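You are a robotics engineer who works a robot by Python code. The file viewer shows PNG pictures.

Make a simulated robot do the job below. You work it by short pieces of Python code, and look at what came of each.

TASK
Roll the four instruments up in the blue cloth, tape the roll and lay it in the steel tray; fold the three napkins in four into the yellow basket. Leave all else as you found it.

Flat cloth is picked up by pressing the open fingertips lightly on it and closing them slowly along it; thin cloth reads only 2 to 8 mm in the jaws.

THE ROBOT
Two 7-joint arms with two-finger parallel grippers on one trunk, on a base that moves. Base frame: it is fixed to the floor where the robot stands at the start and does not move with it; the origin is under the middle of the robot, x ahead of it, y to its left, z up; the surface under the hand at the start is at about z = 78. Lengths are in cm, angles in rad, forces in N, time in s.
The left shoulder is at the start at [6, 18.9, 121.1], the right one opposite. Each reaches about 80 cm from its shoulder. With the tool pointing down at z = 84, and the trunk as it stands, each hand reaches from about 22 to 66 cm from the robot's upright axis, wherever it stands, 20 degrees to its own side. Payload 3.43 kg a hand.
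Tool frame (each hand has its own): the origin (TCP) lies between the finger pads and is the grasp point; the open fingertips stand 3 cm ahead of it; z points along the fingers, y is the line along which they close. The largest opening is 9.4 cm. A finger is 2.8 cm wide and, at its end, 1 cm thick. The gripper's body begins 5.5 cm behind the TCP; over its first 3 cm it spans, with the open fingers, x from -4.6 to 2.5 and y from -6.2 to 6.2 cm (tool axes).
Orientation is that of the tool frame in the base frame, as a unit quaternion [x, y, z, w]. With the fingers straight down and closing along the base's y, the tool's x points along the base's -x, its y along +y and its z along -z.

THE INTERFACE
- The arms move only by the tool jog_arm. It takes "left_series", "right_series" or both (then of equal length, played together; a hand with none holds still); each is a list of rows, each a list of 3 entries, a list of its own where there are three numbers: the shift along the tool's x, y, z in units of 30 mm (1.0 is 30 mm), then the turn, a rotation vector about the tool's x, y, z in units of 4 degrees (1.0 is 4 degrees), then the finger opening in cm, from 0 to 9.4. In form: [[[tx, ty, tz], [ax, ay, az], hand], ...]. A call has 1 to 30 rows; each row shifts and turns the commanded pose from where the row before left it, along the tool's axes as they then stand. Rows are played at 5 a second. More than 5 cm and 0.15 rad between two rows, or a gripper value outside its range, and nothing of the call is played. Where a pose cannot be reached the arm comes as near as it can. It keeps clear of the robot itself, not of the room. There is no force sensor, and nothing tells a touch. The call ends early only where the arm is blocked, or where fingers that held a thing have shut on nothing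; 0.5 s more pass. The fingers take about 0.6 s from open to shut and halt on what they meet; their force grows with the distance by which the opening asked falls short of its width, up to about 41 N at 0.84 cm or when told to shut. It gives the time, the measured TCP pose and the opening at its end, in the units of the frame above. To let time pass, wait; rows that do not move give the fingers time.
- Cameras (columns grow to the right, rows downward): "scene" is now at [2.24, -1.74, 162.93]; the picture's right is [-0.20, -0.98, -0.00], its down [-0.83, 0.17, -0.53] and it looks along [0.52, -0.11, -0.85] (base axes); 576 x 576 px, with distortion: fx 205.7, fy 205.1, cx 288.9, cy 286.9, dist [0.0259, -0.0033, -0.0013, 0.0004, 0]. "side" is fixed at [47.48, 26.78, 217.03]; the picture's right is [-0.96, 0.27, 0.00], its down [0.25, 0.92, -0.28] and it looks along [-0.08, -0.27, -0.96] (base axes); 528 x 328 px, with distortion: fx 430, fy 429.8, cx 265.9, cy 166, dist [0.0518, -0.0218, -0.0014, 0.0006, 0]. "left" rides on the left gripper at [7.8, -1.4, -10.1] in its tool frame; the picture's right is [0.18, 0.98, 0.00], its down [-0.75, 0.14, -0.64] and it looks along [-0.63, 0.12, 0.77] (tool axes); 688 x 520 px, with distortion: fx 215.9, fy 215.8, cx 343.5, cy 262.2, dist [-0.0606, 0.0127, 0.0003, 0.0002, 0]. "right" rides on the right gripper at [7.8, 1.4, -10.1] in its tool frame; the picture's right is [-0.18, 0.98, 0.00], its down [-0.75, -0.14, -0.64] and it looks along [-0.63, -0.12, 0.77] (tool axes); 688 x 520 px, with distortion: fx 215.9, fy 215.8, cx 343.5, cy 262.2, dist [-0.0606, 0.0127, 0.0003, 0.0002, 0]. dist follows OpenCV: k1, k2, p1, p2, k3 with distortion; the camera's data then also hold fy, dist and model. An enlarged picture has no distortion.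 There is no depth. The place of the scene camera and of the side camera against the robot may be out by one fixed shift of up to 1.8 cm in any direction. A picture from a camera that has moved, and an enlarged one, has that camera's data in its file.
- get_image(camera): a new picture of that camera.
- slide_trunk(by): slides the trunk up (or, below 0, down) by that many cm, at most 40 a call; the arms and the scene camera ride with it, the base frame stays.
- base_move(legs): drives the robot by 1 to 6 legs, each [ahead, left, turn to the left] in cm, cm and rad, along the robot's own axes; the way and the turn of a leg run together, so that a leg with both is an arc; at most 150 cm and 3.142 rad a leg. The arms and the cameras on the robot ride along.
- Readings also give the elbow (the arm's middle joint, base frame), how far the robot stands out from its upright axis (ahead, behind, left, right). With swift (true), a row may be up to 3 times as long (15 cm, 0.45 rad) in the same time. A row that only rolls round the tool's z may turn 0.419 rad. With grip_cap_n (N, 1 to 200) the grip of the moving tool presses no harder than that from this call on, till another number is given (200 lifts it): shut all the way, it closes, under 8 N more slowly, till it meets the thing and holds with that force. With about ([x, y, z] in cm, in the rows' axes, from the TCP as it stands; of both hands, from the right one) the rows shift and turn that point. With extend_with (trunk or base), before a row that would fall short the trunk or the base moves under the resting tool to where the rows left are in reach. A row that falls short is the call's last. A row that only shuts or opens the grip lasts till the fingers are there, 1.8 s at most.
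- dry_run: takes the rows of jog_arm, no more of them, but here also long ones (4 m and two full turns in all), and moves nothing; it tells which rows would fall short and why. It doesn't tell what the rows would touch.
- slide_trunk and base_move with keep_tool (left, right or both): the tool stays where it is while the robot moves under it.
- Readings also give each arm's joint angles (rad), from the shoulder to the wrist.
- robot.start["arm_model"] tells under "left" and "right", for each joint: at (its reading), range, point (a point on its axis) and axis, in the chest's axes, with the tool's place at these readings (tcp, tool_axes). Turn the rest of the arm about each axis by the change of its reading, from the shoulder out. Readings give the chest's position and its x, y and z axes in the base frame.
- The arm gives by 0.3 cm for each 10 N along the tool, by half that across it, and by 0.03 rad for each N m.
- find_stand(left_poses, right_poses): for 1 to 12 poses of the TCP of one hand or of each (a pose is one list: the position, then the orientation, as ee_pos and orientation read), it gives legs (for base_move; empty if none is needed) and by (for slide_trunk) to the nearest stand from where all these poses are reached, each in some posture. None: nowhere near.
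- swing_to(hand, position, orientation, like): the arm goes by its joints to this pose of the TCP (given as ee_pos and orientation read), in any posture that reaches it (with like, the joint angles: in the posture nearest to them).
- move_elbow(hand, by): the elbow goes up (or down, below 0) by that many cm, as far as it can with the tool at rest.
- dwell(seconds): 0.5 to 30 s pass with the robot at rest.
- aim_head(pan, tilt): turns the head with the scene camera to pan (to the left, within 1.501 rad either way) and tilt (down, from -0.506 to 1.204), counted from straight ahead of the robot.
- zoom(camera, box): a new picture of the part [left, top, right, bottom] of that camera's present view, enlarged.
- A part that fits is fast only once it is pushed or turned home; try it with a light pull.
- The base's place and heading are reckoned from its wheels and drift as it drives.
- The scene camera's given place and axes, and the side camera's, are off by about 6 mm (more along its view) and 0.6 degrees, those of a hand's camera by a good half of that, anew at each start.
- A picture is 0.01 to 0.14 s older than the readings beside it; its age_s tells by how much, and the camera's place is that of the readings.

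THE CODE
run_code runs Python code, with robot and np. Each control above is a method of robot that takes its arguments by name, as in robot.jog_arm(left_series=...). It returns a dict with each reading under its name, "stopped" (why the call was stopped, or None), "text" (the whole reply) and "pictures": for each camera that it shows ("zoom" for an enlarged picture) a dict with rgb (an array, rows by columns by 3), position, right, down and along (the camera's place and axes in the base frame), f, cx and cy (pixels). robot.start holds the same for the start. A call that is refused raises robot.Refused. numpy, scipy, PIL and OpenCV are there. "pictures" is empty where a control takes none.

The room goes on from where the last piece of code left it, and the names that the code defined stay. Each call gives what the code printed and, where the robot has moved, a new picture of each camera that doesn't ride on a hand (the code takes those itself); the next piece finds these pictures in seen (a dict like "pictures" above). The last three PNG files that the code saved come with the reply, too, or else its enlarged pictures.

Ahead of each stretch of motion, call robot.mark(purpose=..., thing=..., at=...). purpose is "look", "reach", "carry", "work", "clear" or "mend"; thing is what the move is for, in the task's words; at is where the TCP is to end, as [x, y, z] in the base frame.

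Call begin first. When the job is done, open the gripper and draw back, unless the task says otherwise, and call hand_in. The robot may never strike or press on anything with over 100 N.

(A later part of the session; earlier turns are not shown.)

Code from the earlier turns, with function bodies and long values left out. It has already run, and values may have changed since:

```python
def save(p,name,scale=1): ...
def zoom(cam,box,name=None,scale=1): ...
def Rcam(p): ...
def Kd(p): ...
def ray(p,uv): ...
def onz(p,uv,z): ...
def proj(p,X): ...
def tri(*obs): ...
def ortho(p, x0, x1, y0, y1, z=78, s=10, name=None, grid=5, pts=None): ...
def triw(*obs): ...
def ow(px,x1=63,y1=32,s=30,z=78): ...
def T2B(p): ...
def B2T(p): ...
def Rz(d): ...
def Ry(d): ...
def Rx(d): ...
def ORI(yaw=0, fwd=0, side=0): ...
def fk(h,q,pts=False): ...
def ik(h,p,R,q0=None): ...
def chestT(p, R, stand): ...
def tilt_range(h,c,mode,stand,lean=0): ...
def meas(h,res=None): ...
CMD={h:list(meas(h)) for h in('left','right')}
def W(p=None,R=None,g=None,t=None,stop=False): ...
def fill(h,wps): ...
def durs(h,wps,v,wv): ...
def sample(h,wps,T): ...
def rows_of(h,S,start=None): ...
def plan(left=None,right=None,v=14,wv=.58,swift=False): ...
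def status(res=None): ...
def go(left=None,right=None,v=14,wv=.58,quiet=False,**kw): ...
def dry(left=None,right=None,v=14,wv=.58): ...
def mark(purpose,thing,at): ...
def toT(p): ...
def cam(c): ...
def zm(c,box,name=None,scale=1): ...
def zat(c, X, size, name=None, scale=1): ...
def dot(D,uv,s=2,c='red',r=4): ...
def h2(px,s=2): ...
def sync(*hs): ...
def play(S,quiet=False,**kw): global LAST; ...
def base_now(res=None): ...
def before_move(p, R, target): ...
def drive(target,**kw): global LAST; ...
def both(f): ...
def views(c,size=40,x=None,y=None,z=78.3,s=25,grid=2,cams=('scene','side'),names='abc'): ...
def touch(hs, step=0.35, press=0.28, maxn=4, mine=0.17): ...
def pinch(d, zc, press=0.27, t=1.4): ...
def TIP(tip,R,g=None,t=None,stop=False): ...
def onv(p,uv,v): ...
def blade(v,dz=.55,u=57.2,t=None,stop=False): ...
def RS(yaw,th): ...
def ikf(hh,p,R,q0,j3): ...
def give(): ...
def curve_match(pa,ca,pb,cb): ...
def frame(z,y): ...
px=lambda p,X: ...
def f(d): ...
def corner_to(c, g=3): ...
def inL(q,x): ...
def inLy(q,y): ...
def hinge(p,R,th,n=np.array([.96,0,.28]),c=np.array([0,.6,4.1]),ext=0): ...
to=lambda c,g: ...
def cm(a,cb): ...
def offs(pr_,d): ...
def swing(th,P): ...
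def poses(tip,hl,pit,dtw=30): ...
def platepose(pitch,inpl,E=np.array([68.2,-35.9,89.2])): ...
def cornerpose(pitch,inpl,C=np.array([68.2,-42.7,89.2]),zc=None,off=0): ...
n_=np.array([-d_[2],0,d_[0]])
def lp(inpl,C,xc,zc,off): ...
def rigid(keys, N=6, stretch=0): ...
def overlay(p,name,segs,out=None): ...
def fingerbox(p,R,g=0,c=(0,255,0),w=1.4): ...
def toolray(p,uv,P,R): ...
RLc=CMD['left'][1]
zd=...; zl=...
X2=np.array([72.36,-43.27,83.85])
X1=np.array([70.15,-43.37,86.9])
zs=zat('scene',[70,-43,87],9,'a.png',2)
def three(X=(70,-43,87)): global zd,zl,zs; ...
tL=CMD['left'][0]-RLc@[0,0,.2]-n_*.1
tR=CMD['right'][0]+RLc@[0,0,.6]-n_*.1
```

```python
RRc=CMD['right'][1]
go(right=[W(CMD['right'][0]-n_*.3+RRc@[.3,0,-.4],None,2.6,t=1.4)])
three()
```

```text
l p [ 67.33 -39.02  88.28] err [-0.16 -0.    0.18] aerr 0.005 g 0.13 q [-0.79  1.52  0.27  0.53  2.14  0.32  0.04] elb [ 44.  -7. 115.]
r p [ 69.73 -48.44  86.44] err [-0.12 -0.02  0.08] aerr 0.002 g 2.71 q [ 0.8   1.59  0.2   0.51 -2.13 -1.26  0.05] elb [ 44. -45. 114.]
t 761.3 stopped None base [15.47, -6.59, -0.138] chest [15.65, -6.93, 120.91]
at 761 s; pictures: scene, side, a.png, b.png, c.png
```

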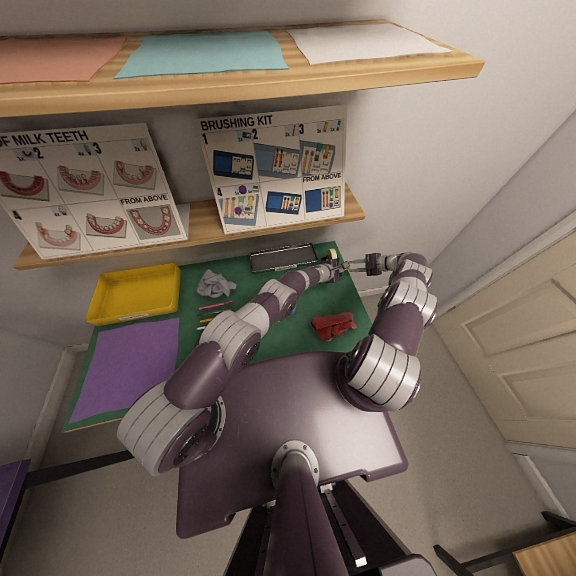

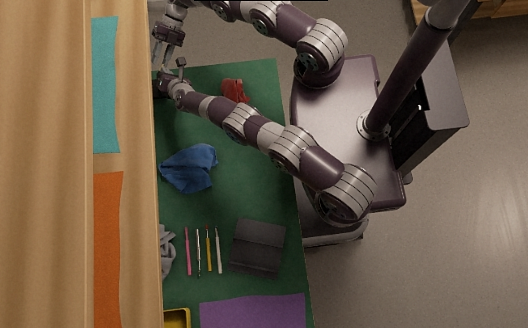

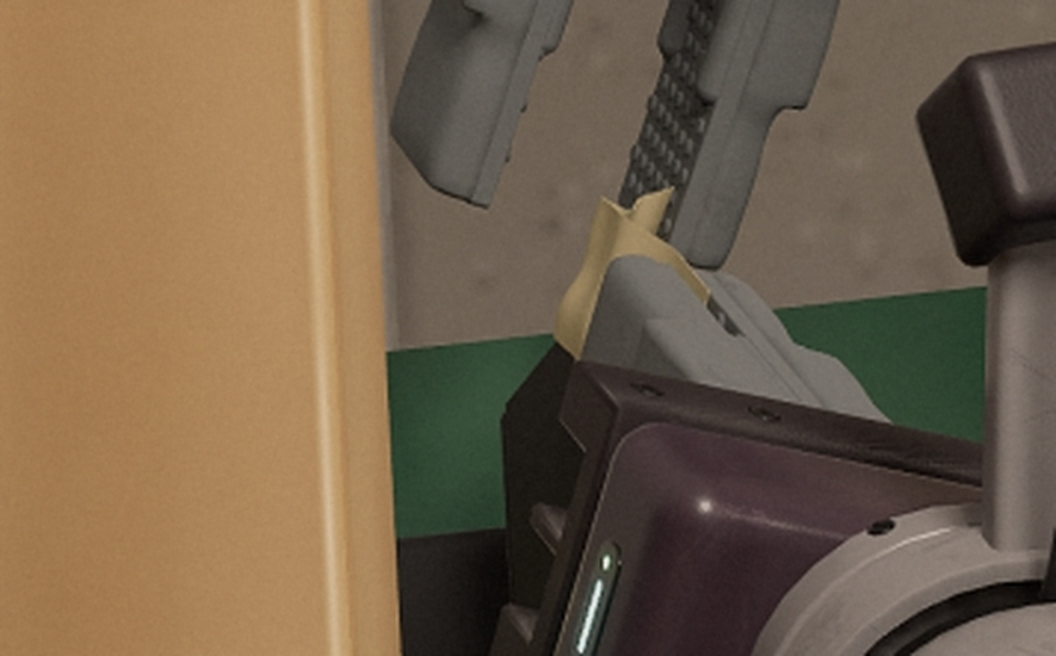

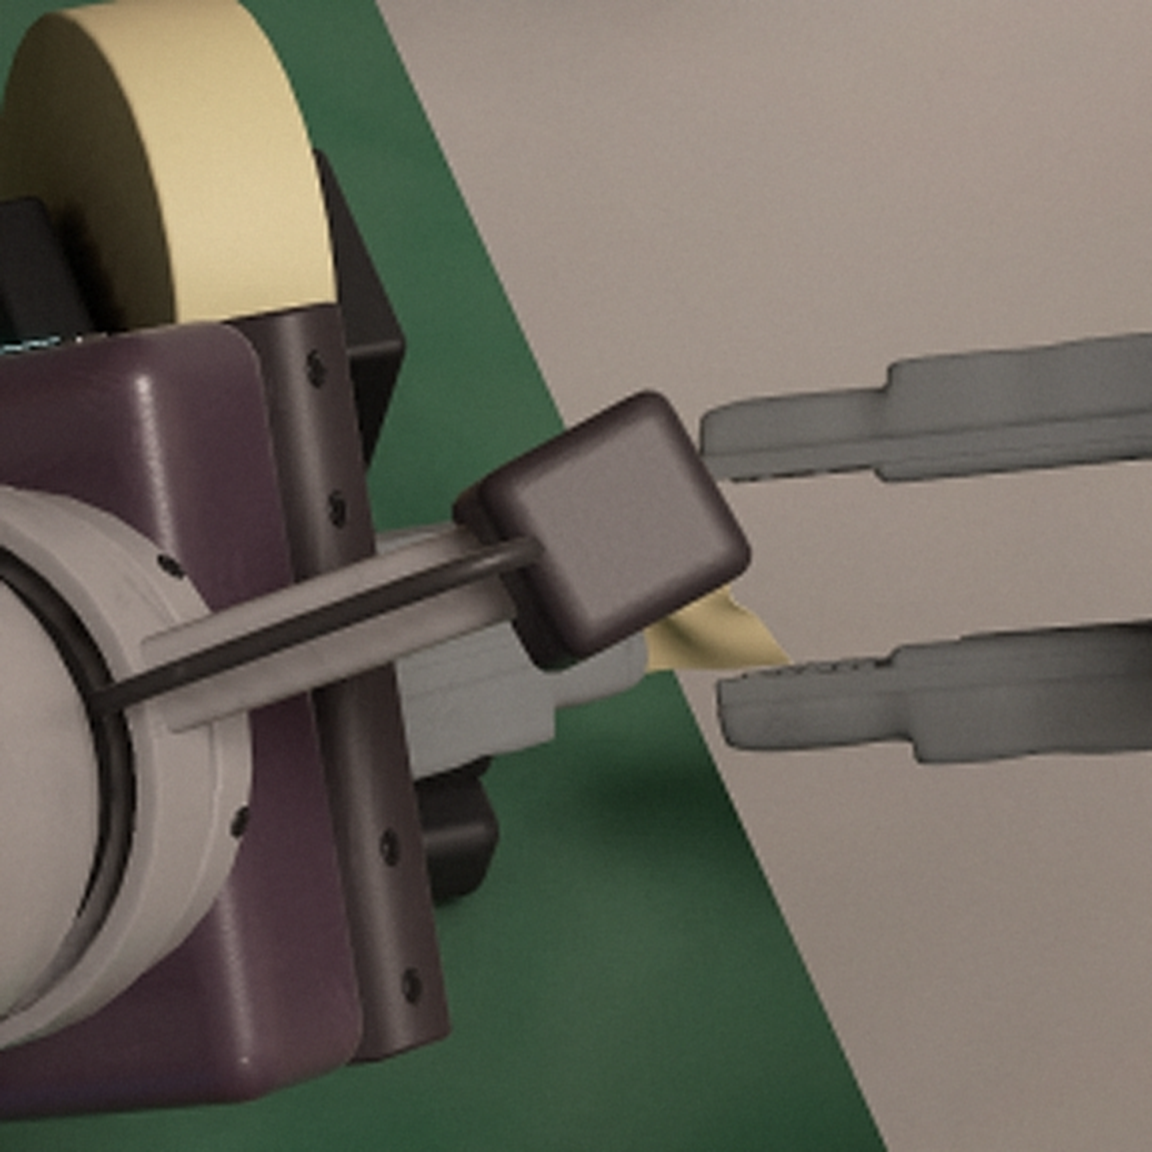

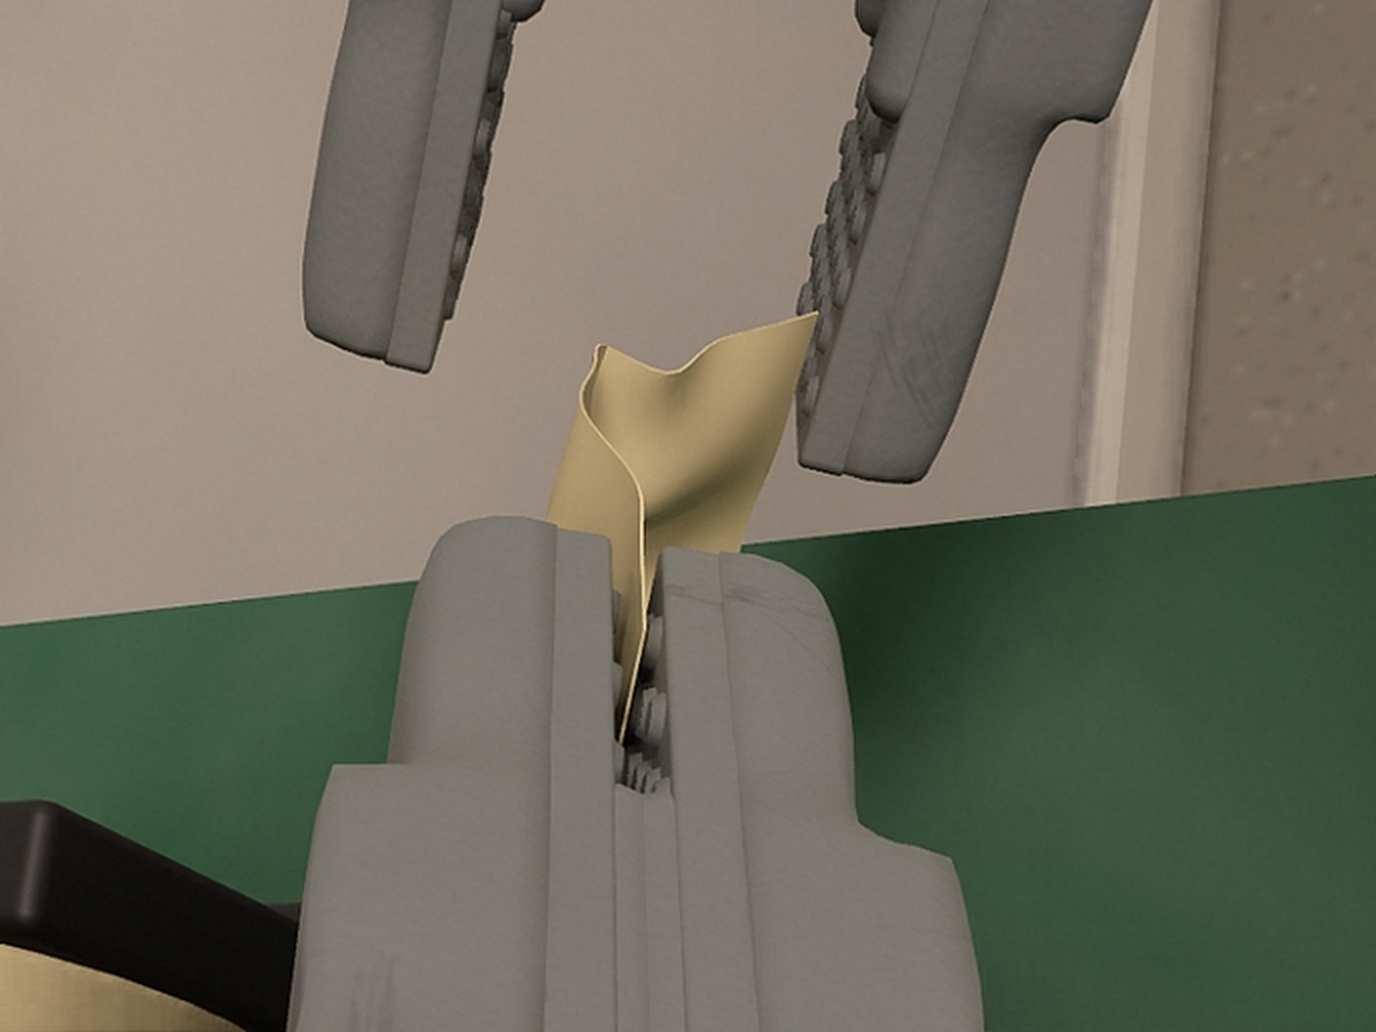

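```python
zr=zm('right',[310,190,400,280],'a.png',2)
pr,Rr,_=meas('right');print(px(zr,X1),px(zr,X2))
```

```text
[625.89288412 911.69696934] [579.07463145 421.07472365]
at 761 s; pictures: a.png
```

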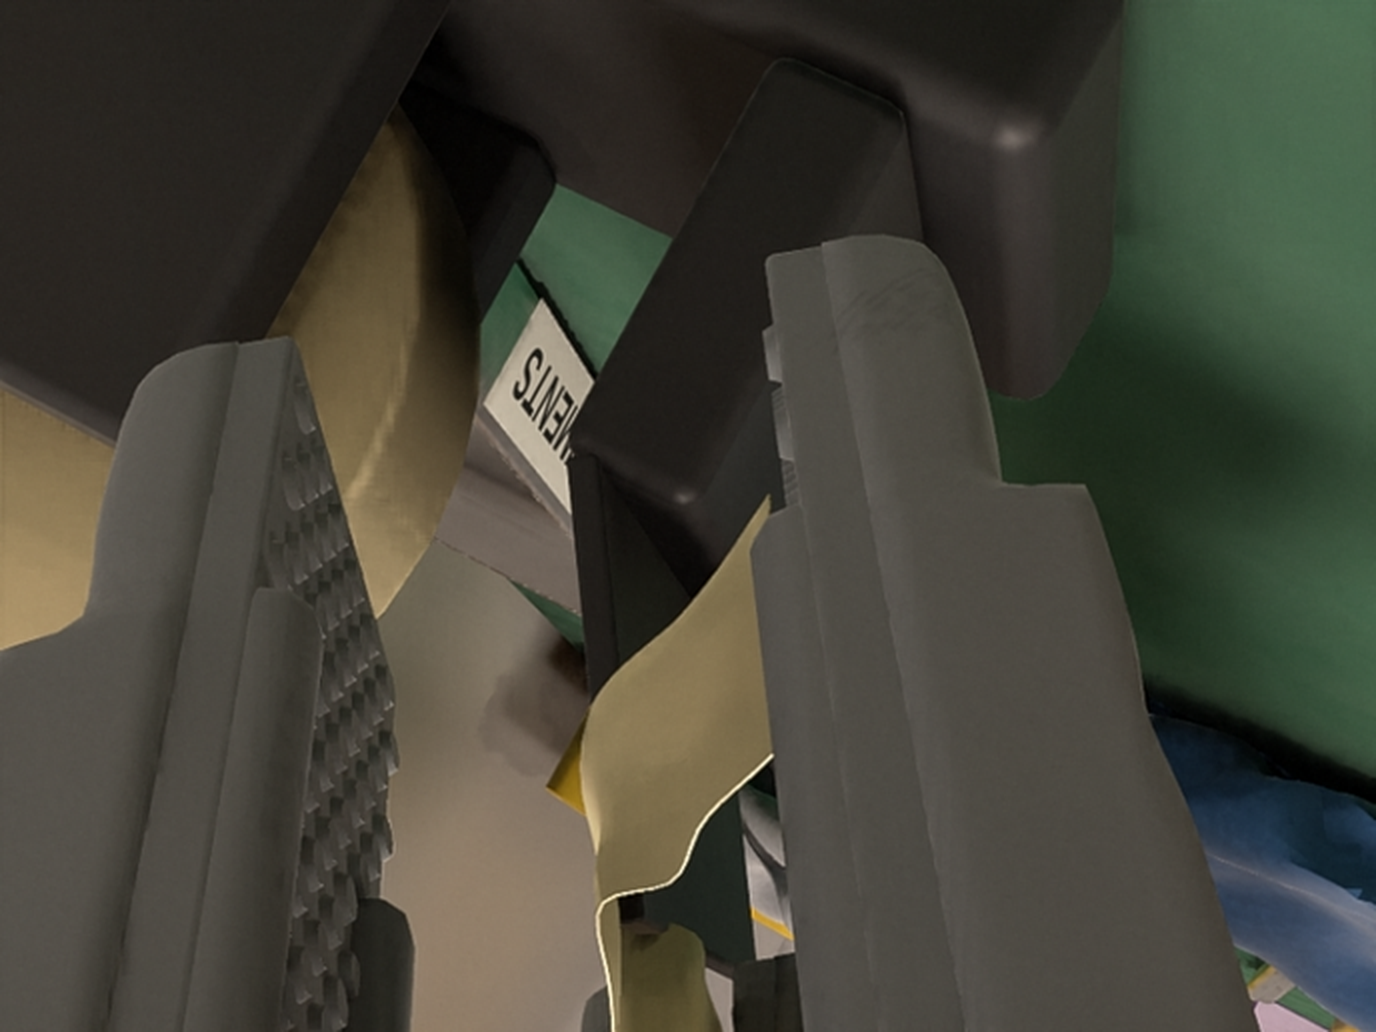

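```python
go(right=[W(CMD['right'][0]+RRc@[.1,0.1,-1.8],None,None,t=1.4)])
zd=zat('side',(70,-43,87),10,'a.png',2);zr=zm('right',[310,170,400,260],'b.png',2);zl=zm('left',[305,165,395,255],'c.png',2)
```

```text
l p [ 67.34 -39.01  88.28] err [-0.15 -0.    0.18] aerr 0.006 g 0.13 q [-0.79  1.52  0.27  0.53  2.14  0.32  0.04] elb [ 44.  -7. 115.]
r p [ 68.82 -49.64  87.37] err [-0.09  0.01  0.08] aerr 0.002 g 2.71 q [ 0.83  1.56  0.2   0.53 -2.15 -1.29  0.04] elb [ 43. -46. 115.]
t 763.2 stopped None base [15.47, -6.59, -0.138] chest [15.65, -6.94, 120.91]
at 763 s; pictures: scene, side, a.png, b.png, c.png
```

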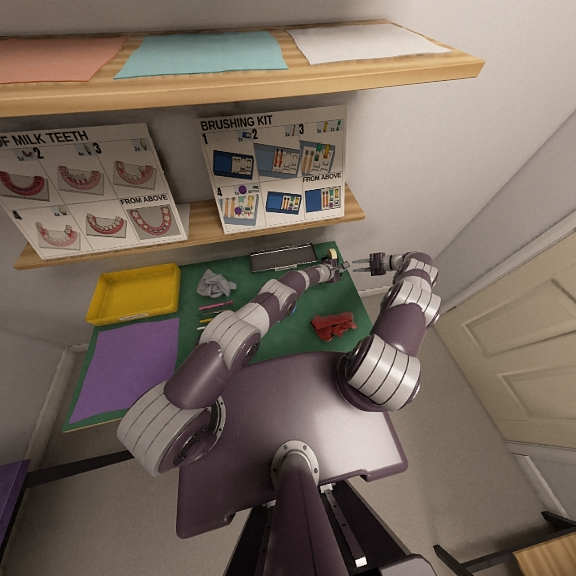

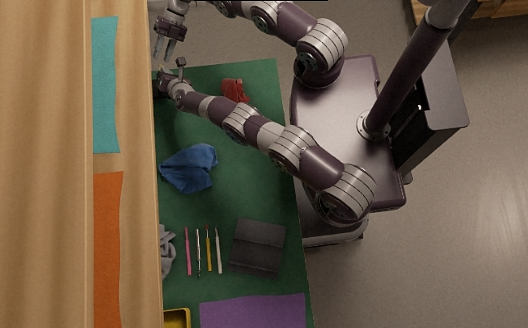

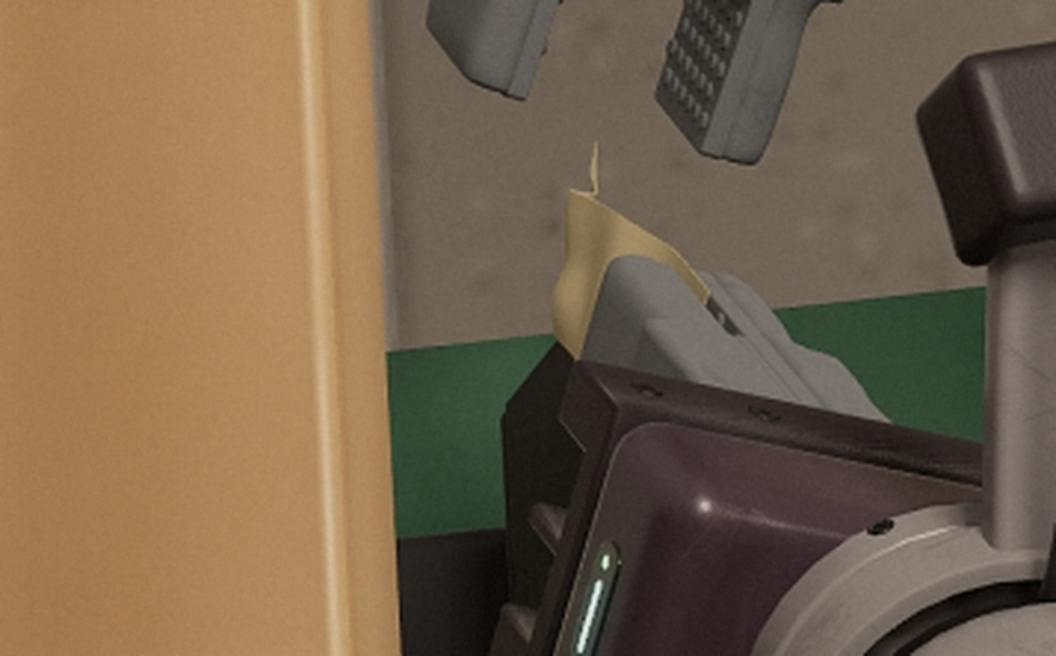

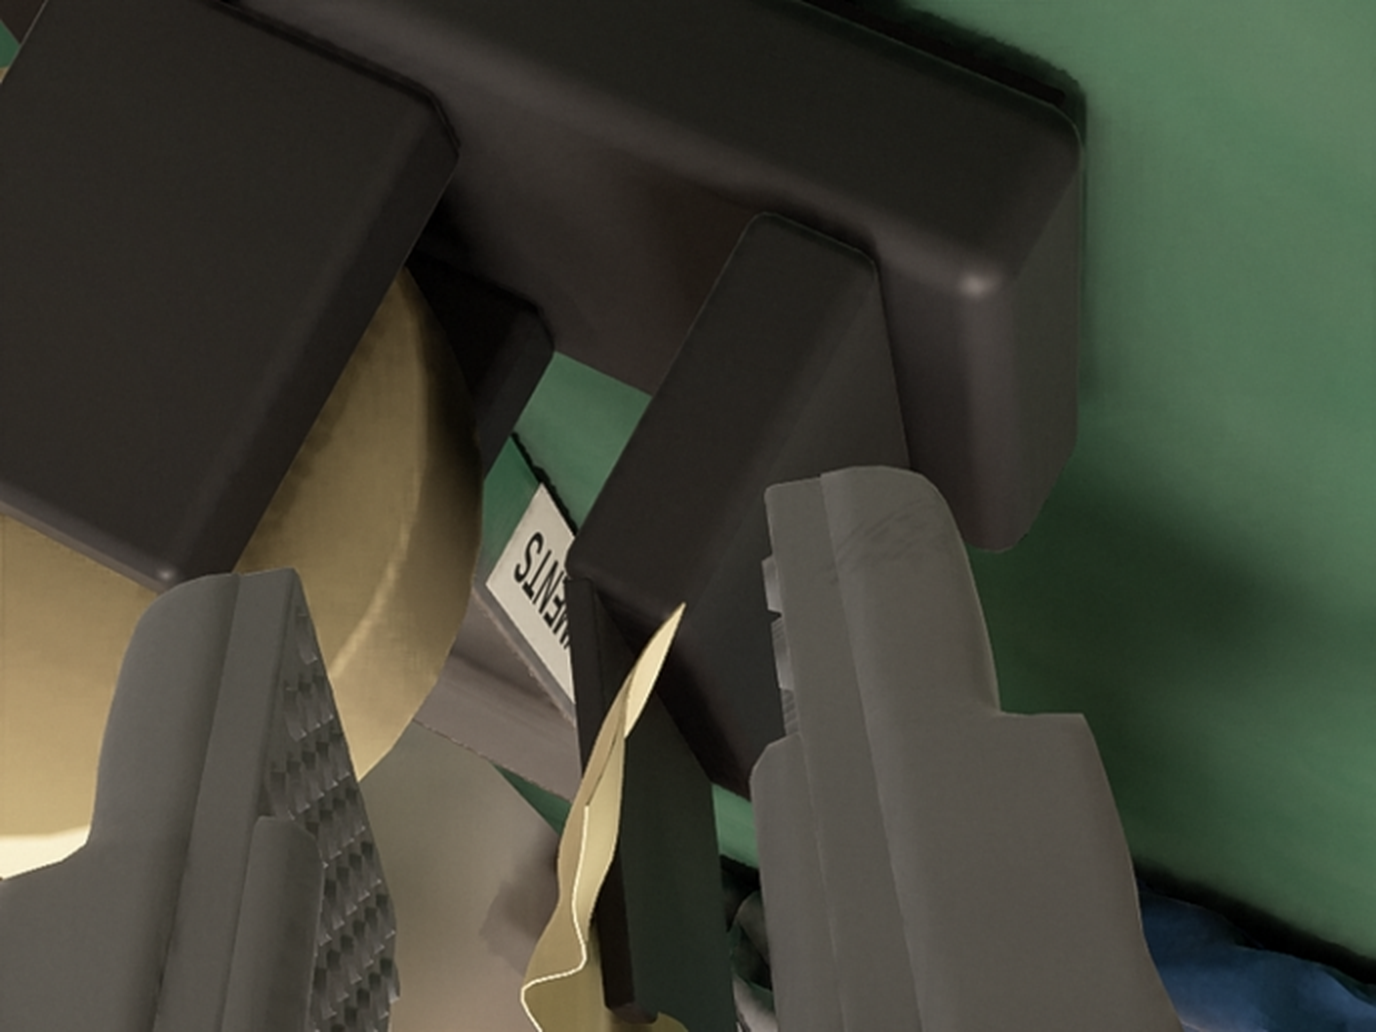

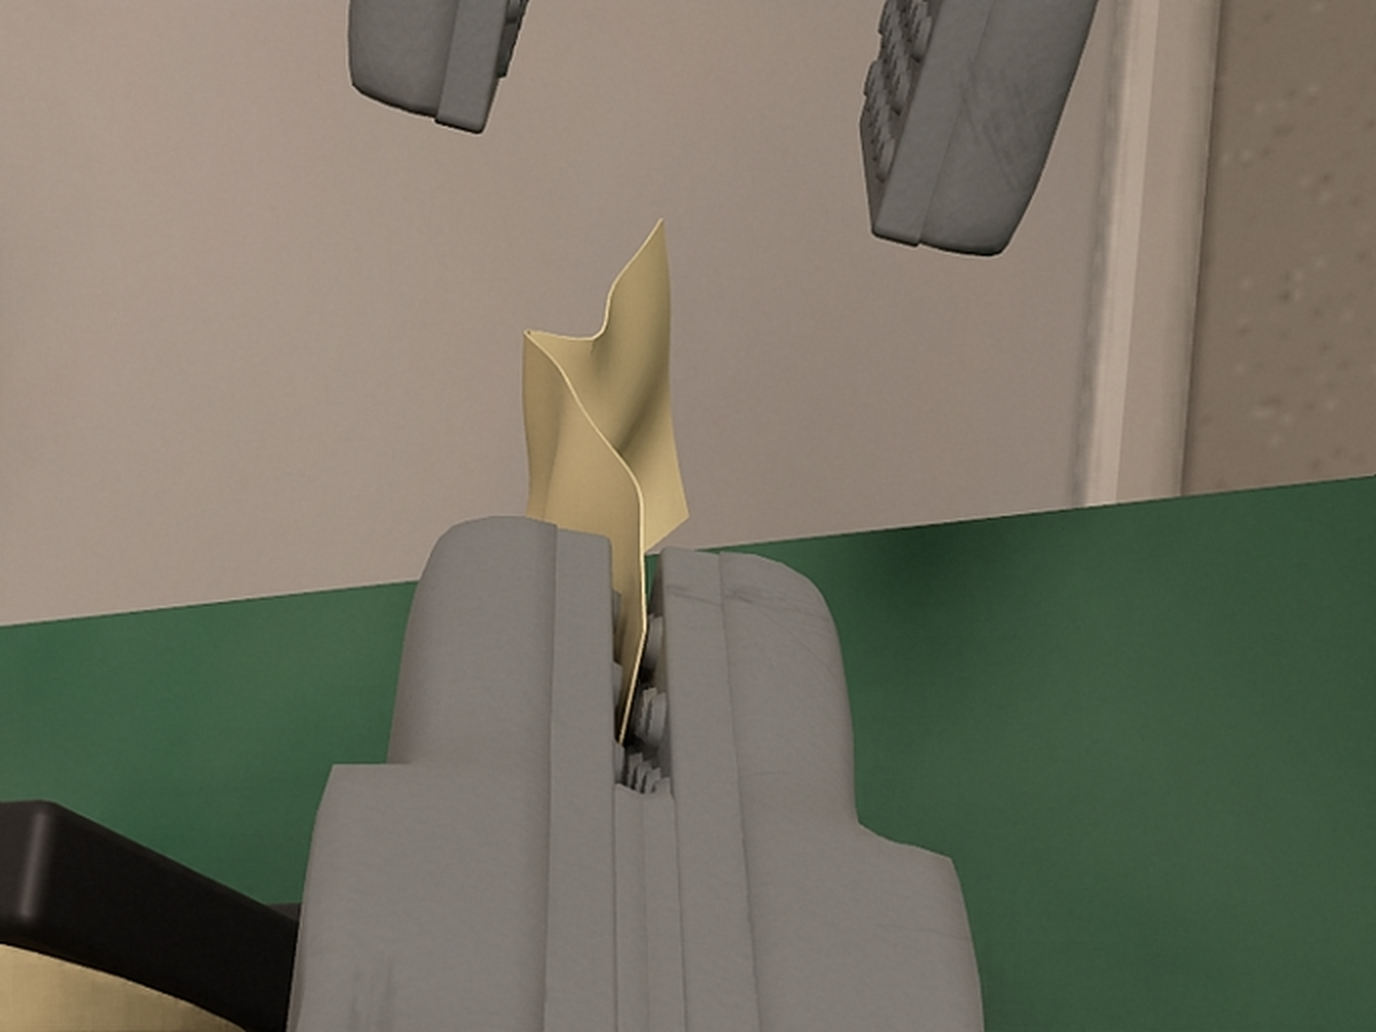

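```python
pr,Rr,_=meas('right')
print(px(zr,X1),px(zr,X2),px(zr,pr+Rr@[1.3,-1.35-.12,3]),px(zr,pr+Rr@[1.3,1.35+.12,3]))
r1=ray(zr,h2(np.array((606,1003))-(12,35)))[0];o=zr['position'];X1n=o+r1*((X1-o)@r1);print(X1,X1n.round(2),(Rr.T@(X1n-X1)).round(2))
X1=X1n
err=meas('right')[0]-CMD['right'][0]
def rp(x,y,z): return X1-RRc@np.array([x,y,z])-err
print(RRc.T@(X1-pr))
mark('work','tape',rp(0,1.1,1.8))
cur=RRc.T@(X1-pr)
w=[W(rp(cur[0]+.8,2.4,cur[2]),None,1.4,t=1.0),W(rp(-.3,2.5,2.6),None,0,t=1.0),W(rp(-.25,2.2,1.9),None,0,t=.6,stop=True)]
r_=dry(right=w)
if 'every row' in r_['text']:
    go(right=w)
    zd=zat('side',(70,-43,87),10,'a.png',2);zr=zm('right',[310,170,400,260],'b.png',2);zl=zm('left',[305,165,395,255],'c.png',2)
```

```text
[613.84133233 995.85554752] [570.93719486 548.20720122] [280.26352349 536.93400578] [773.94500091 452.13398273]
[ 70.15 -43.37  86.9 ] [ 70.38 -43.44  86.79] [ 0.2  -0.12  0.14]
[-3.85559714 -0.46318074  5.1175662 ]
13 rows; every row is in reach
l p [ 67.35 -39.02  88.27] err [-0.14 -0.01  0.17] aerr 0.006 g 0.13 q [-0.79  1.52  0.27  0.53  2.14  0.32  0.04] elb [ 44.  -7. 115.]
r p [ 71.22 -44.99  89.07] err [-0.14  0.02  0.07] aerr 0.005 g 0.0 q [ 0.73  1.37  0.34  0.68 -2.06 -1.18 -0.01] elb [ 45. -44. 118.]
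t 766.3 stopped None base [15.47, -6.59, -0.138] chest [15.67, -6.93, 120.91]
at 766 s; pictures: scene, side, a.png, b.png, c.png
```

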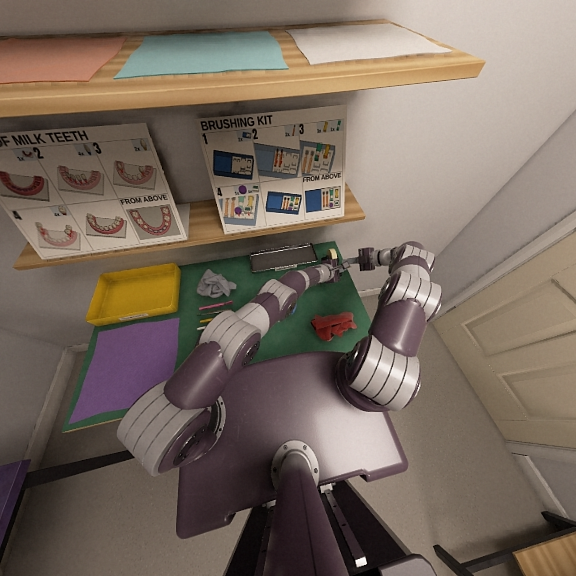

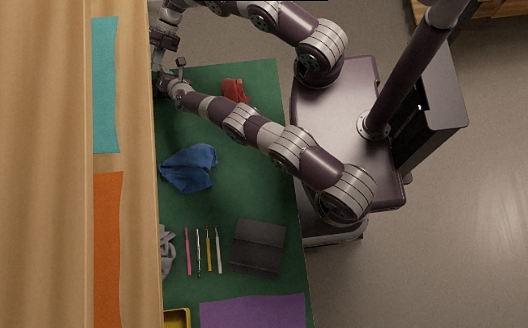

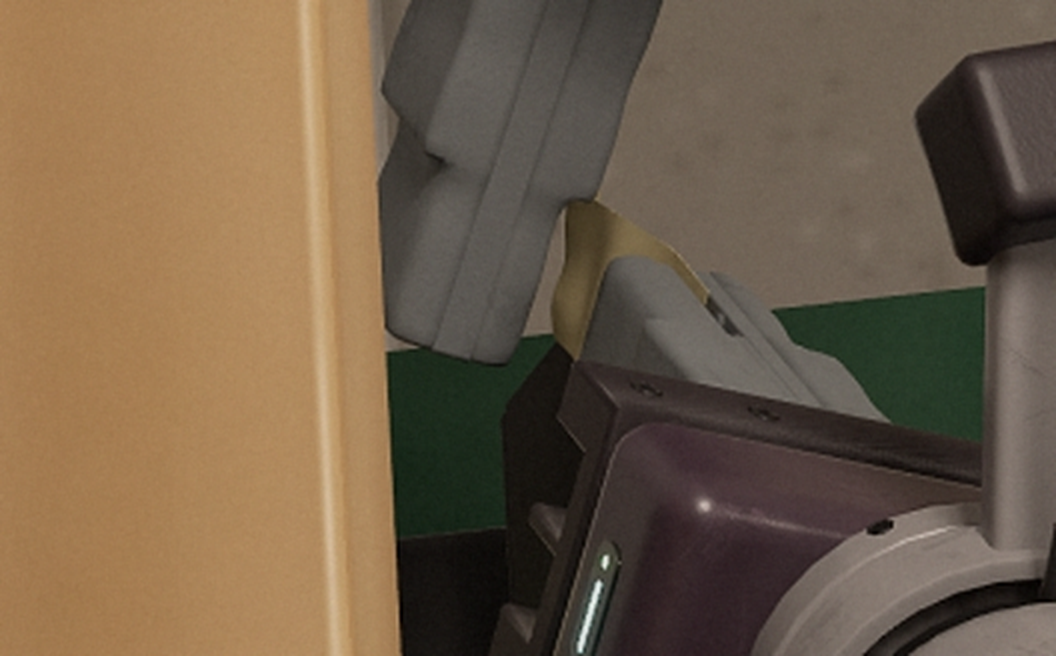

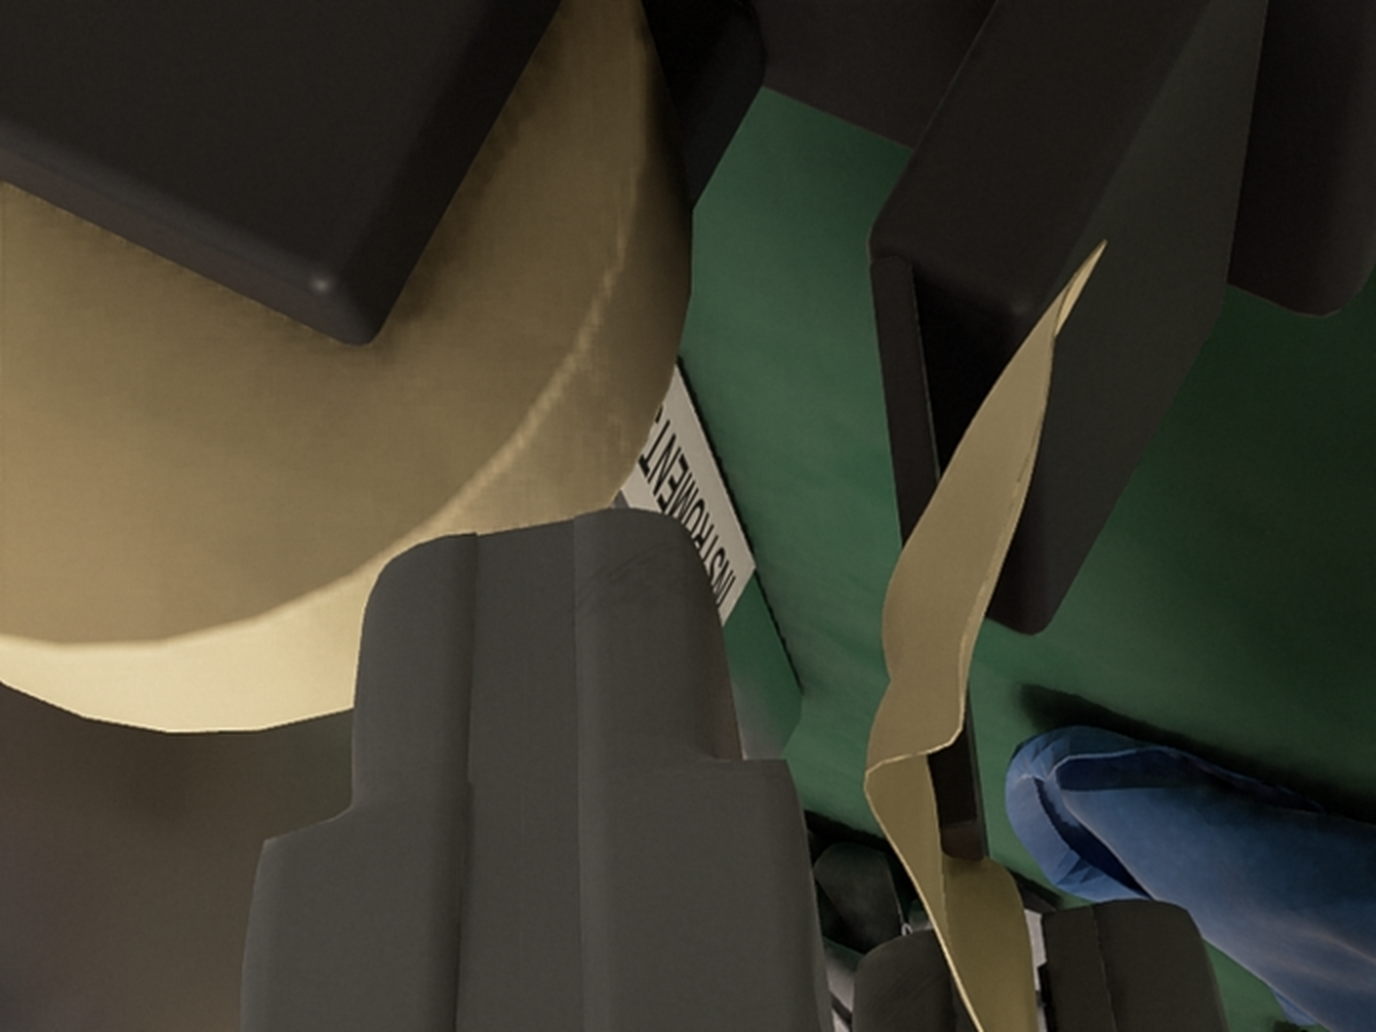

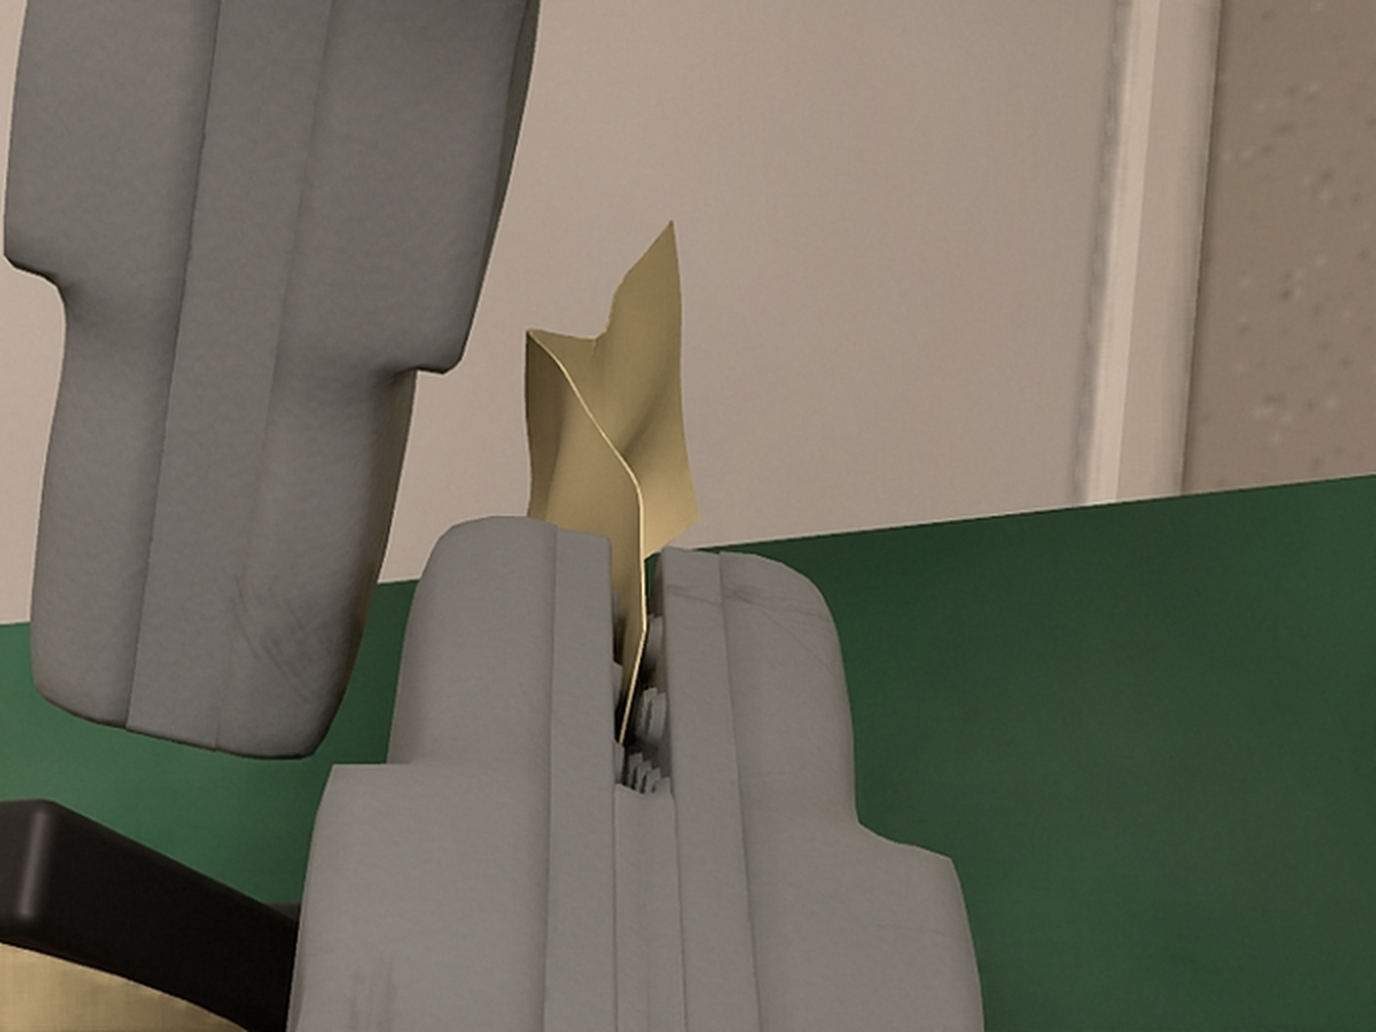

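```python
go(right=[W(rp(-.25,1.5,1.6),t=.8),W(rp(-.25,.98,1.6),t=1.0)])
zd=zat('side',(70,-43,87),10,'a.png',2);zr=zm('right',[310,170,400,260],'b.png',2);zl=zm('left',[305,165,395,255],'c.png',2)
```

```text
l p [ 67.38 -38.98  88.25] err [-0.11  0.03  0.15] aerr 0.006 g 0.13 q [-0.79  1.52  0.27  0.53  2.14  0.32  0.04] elb [ 44.  -7. 115.]
r p [ 70.58 -44.74  88.3 ] err [ 0.04 -0.01  0.21] aerr 0.007 g 0.0 q [ 0.74  1.36  0.36  0.7  -2.05 -1.17 -0.05] elb [ 45. -44. 118.]
t 768.1 stopped None base [15.47, -6.59, -0.138] chest [15.72, -6.95, 120.92]
at 768 s; pictures: scene, side, a.png, b.png, c.png
```

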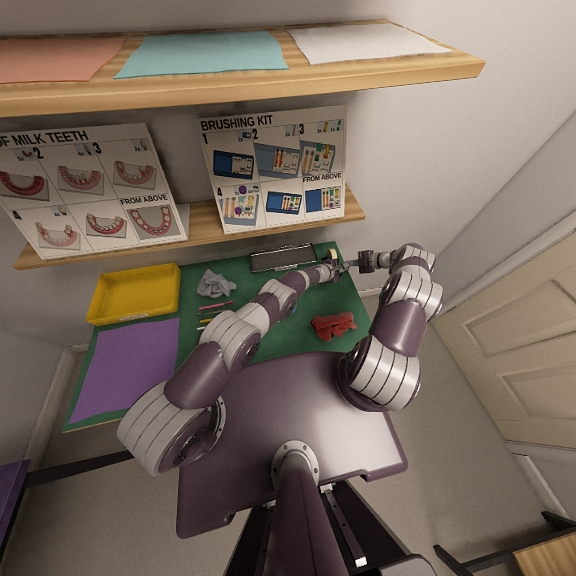

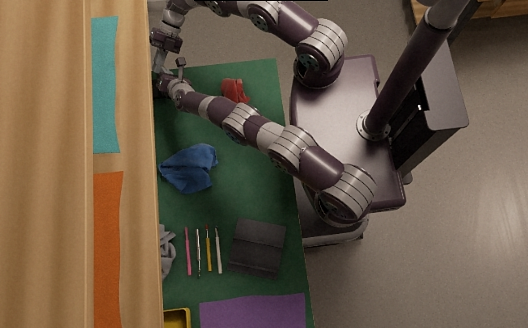

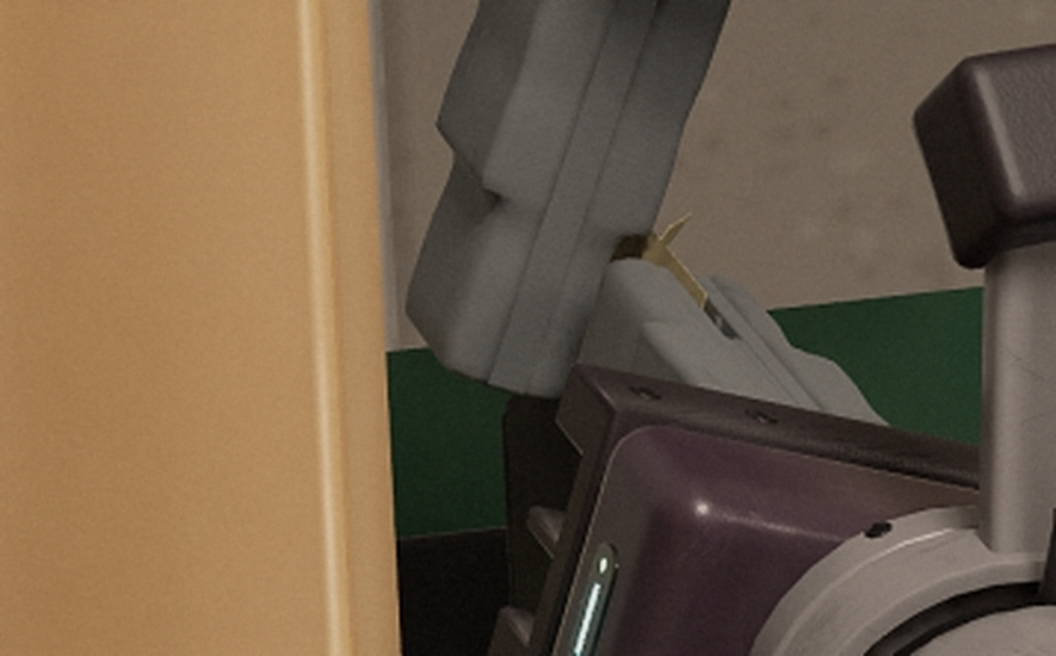

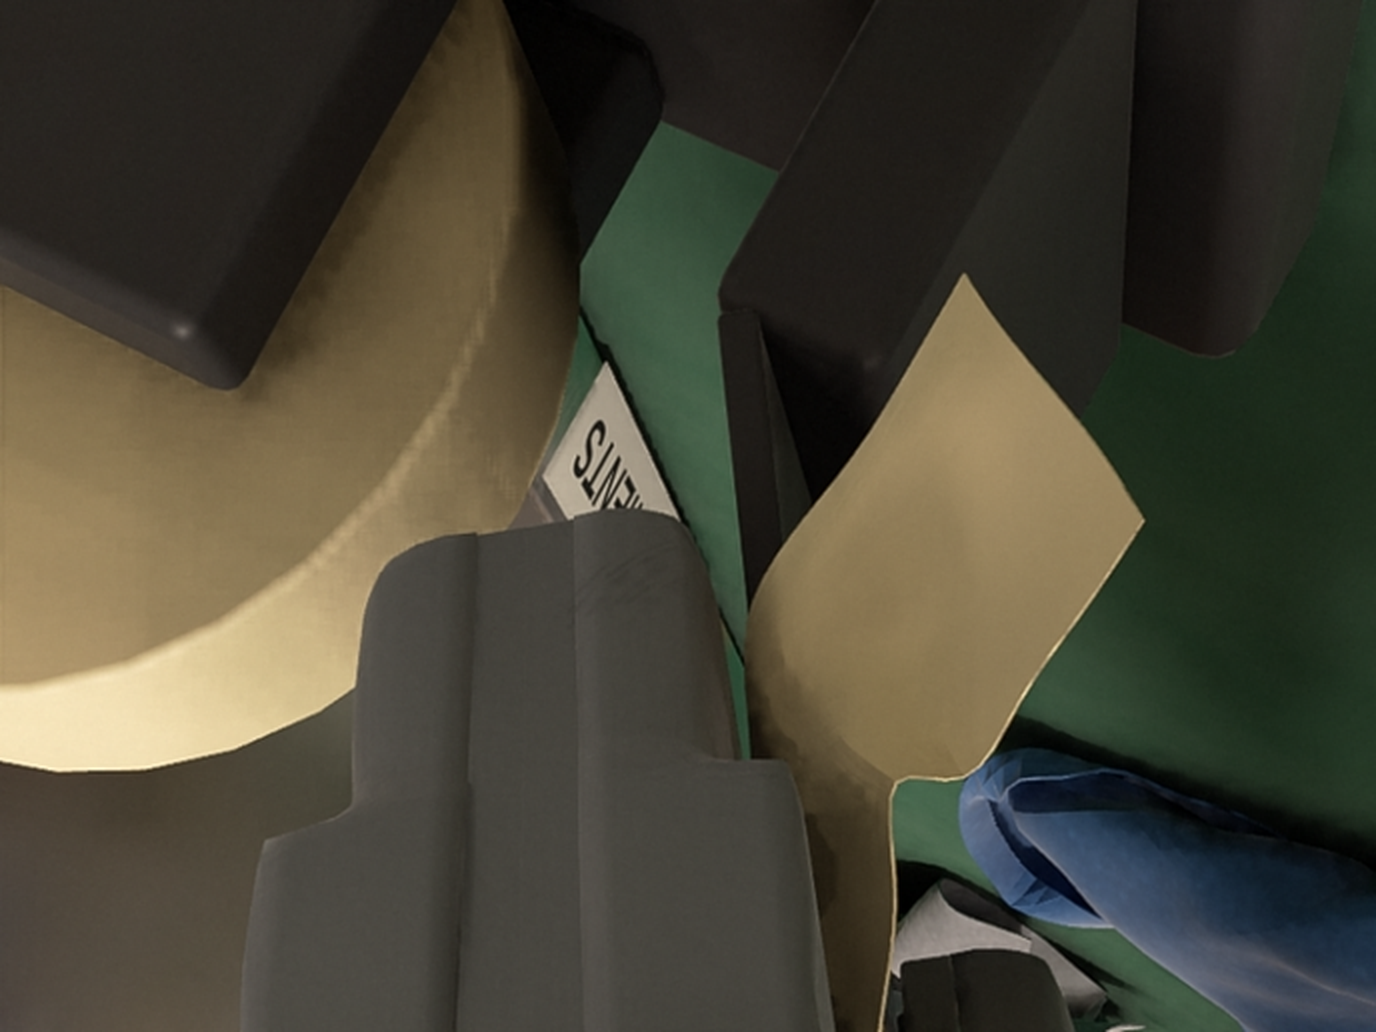

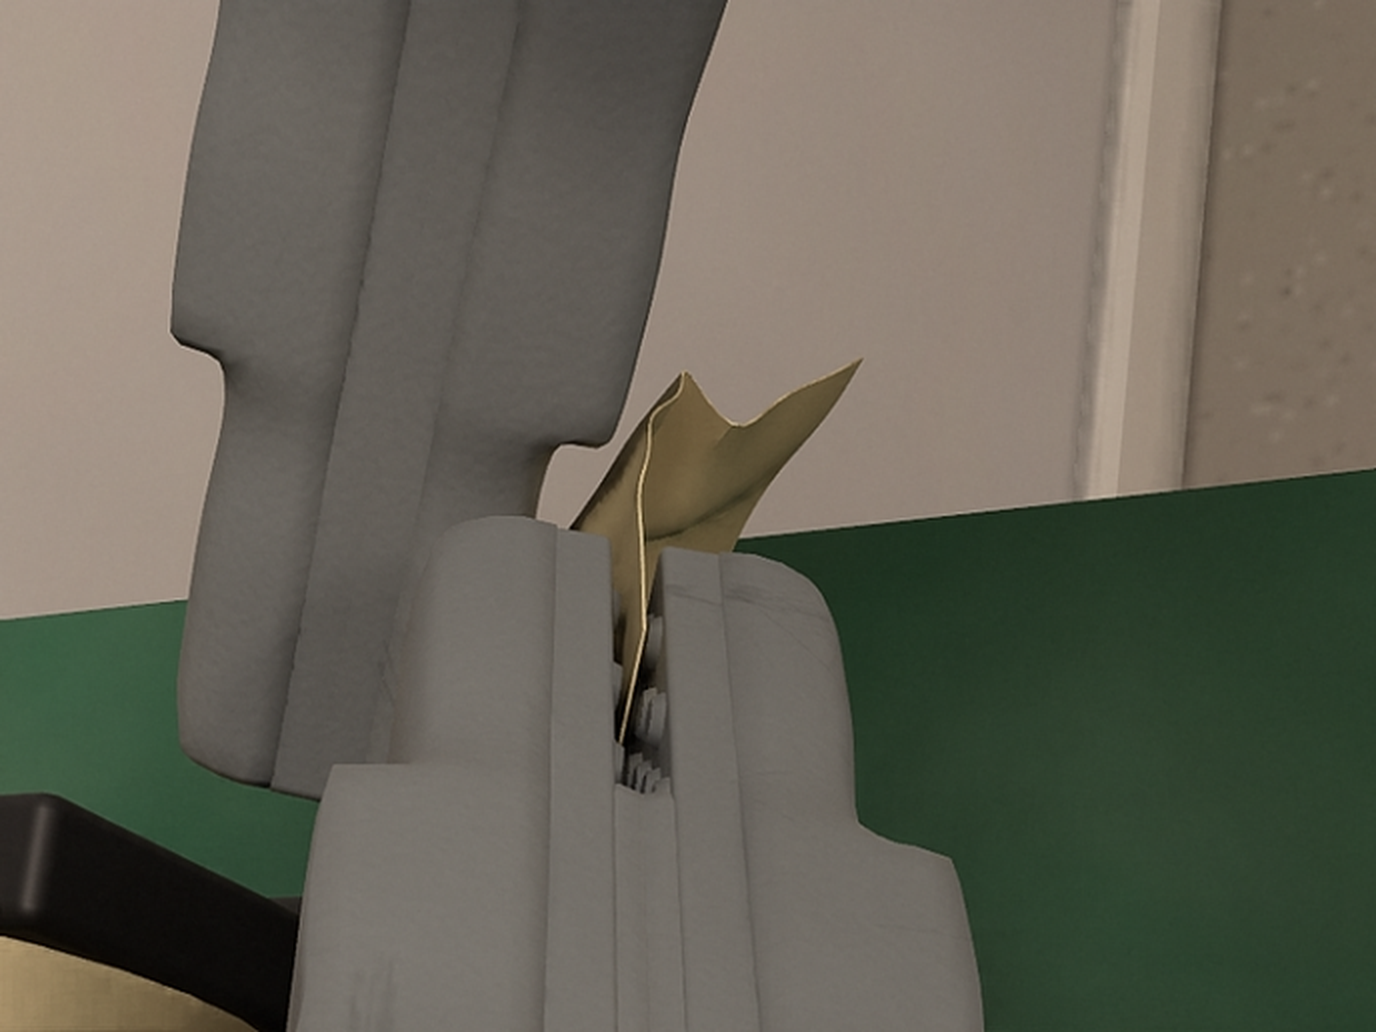

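```python
RLc=CMD['left'][1];p0=CMD['left'][0].copy()
mark('clear','tape',p0+RLc@[.2,0,-2.4])
go(left=[W(p0+n_*.5,None,1.5,t=1.0,stop=True),W(p0+n_*.6+RLc@[.1,0,-1.0],None,2.4,t=1.0),W(p0+n_*.6+RLc@[.3,0,-2.4],None,2.6,t=1.2)])
zs=zat('scene',(70,-42,87),8,'a.png',2);zr=zm('right',[310,190,420,300],'b.png',2);zl=zm('left',[300,150,400,250],'c.png',2)
```

```text
l p [ 66.77 -37.33  90.16] err [-0.16  0.04  0.27] aerr 0.002 g 2.57 q [-0.78  1.31  0.49  0.58  2.25  0.37 -0.09] elb [ 44.  -7. 118.]
r p [ 70.57 -44.72  88.29] err [0.03 0.02 0.2 ] aerr 0.008 g 0.0 q [ 0.74  1.36  0.36  0.7  -2.05 -1.17 -0.05] elb [ 45. -44. 118.]
t 771.8 stopped None base [15.47, -6.59, -0.138] chest [15.68, -6.95, 120.91]
at 772 s; pictures: scene, side, a.png, b.png, c.png
```

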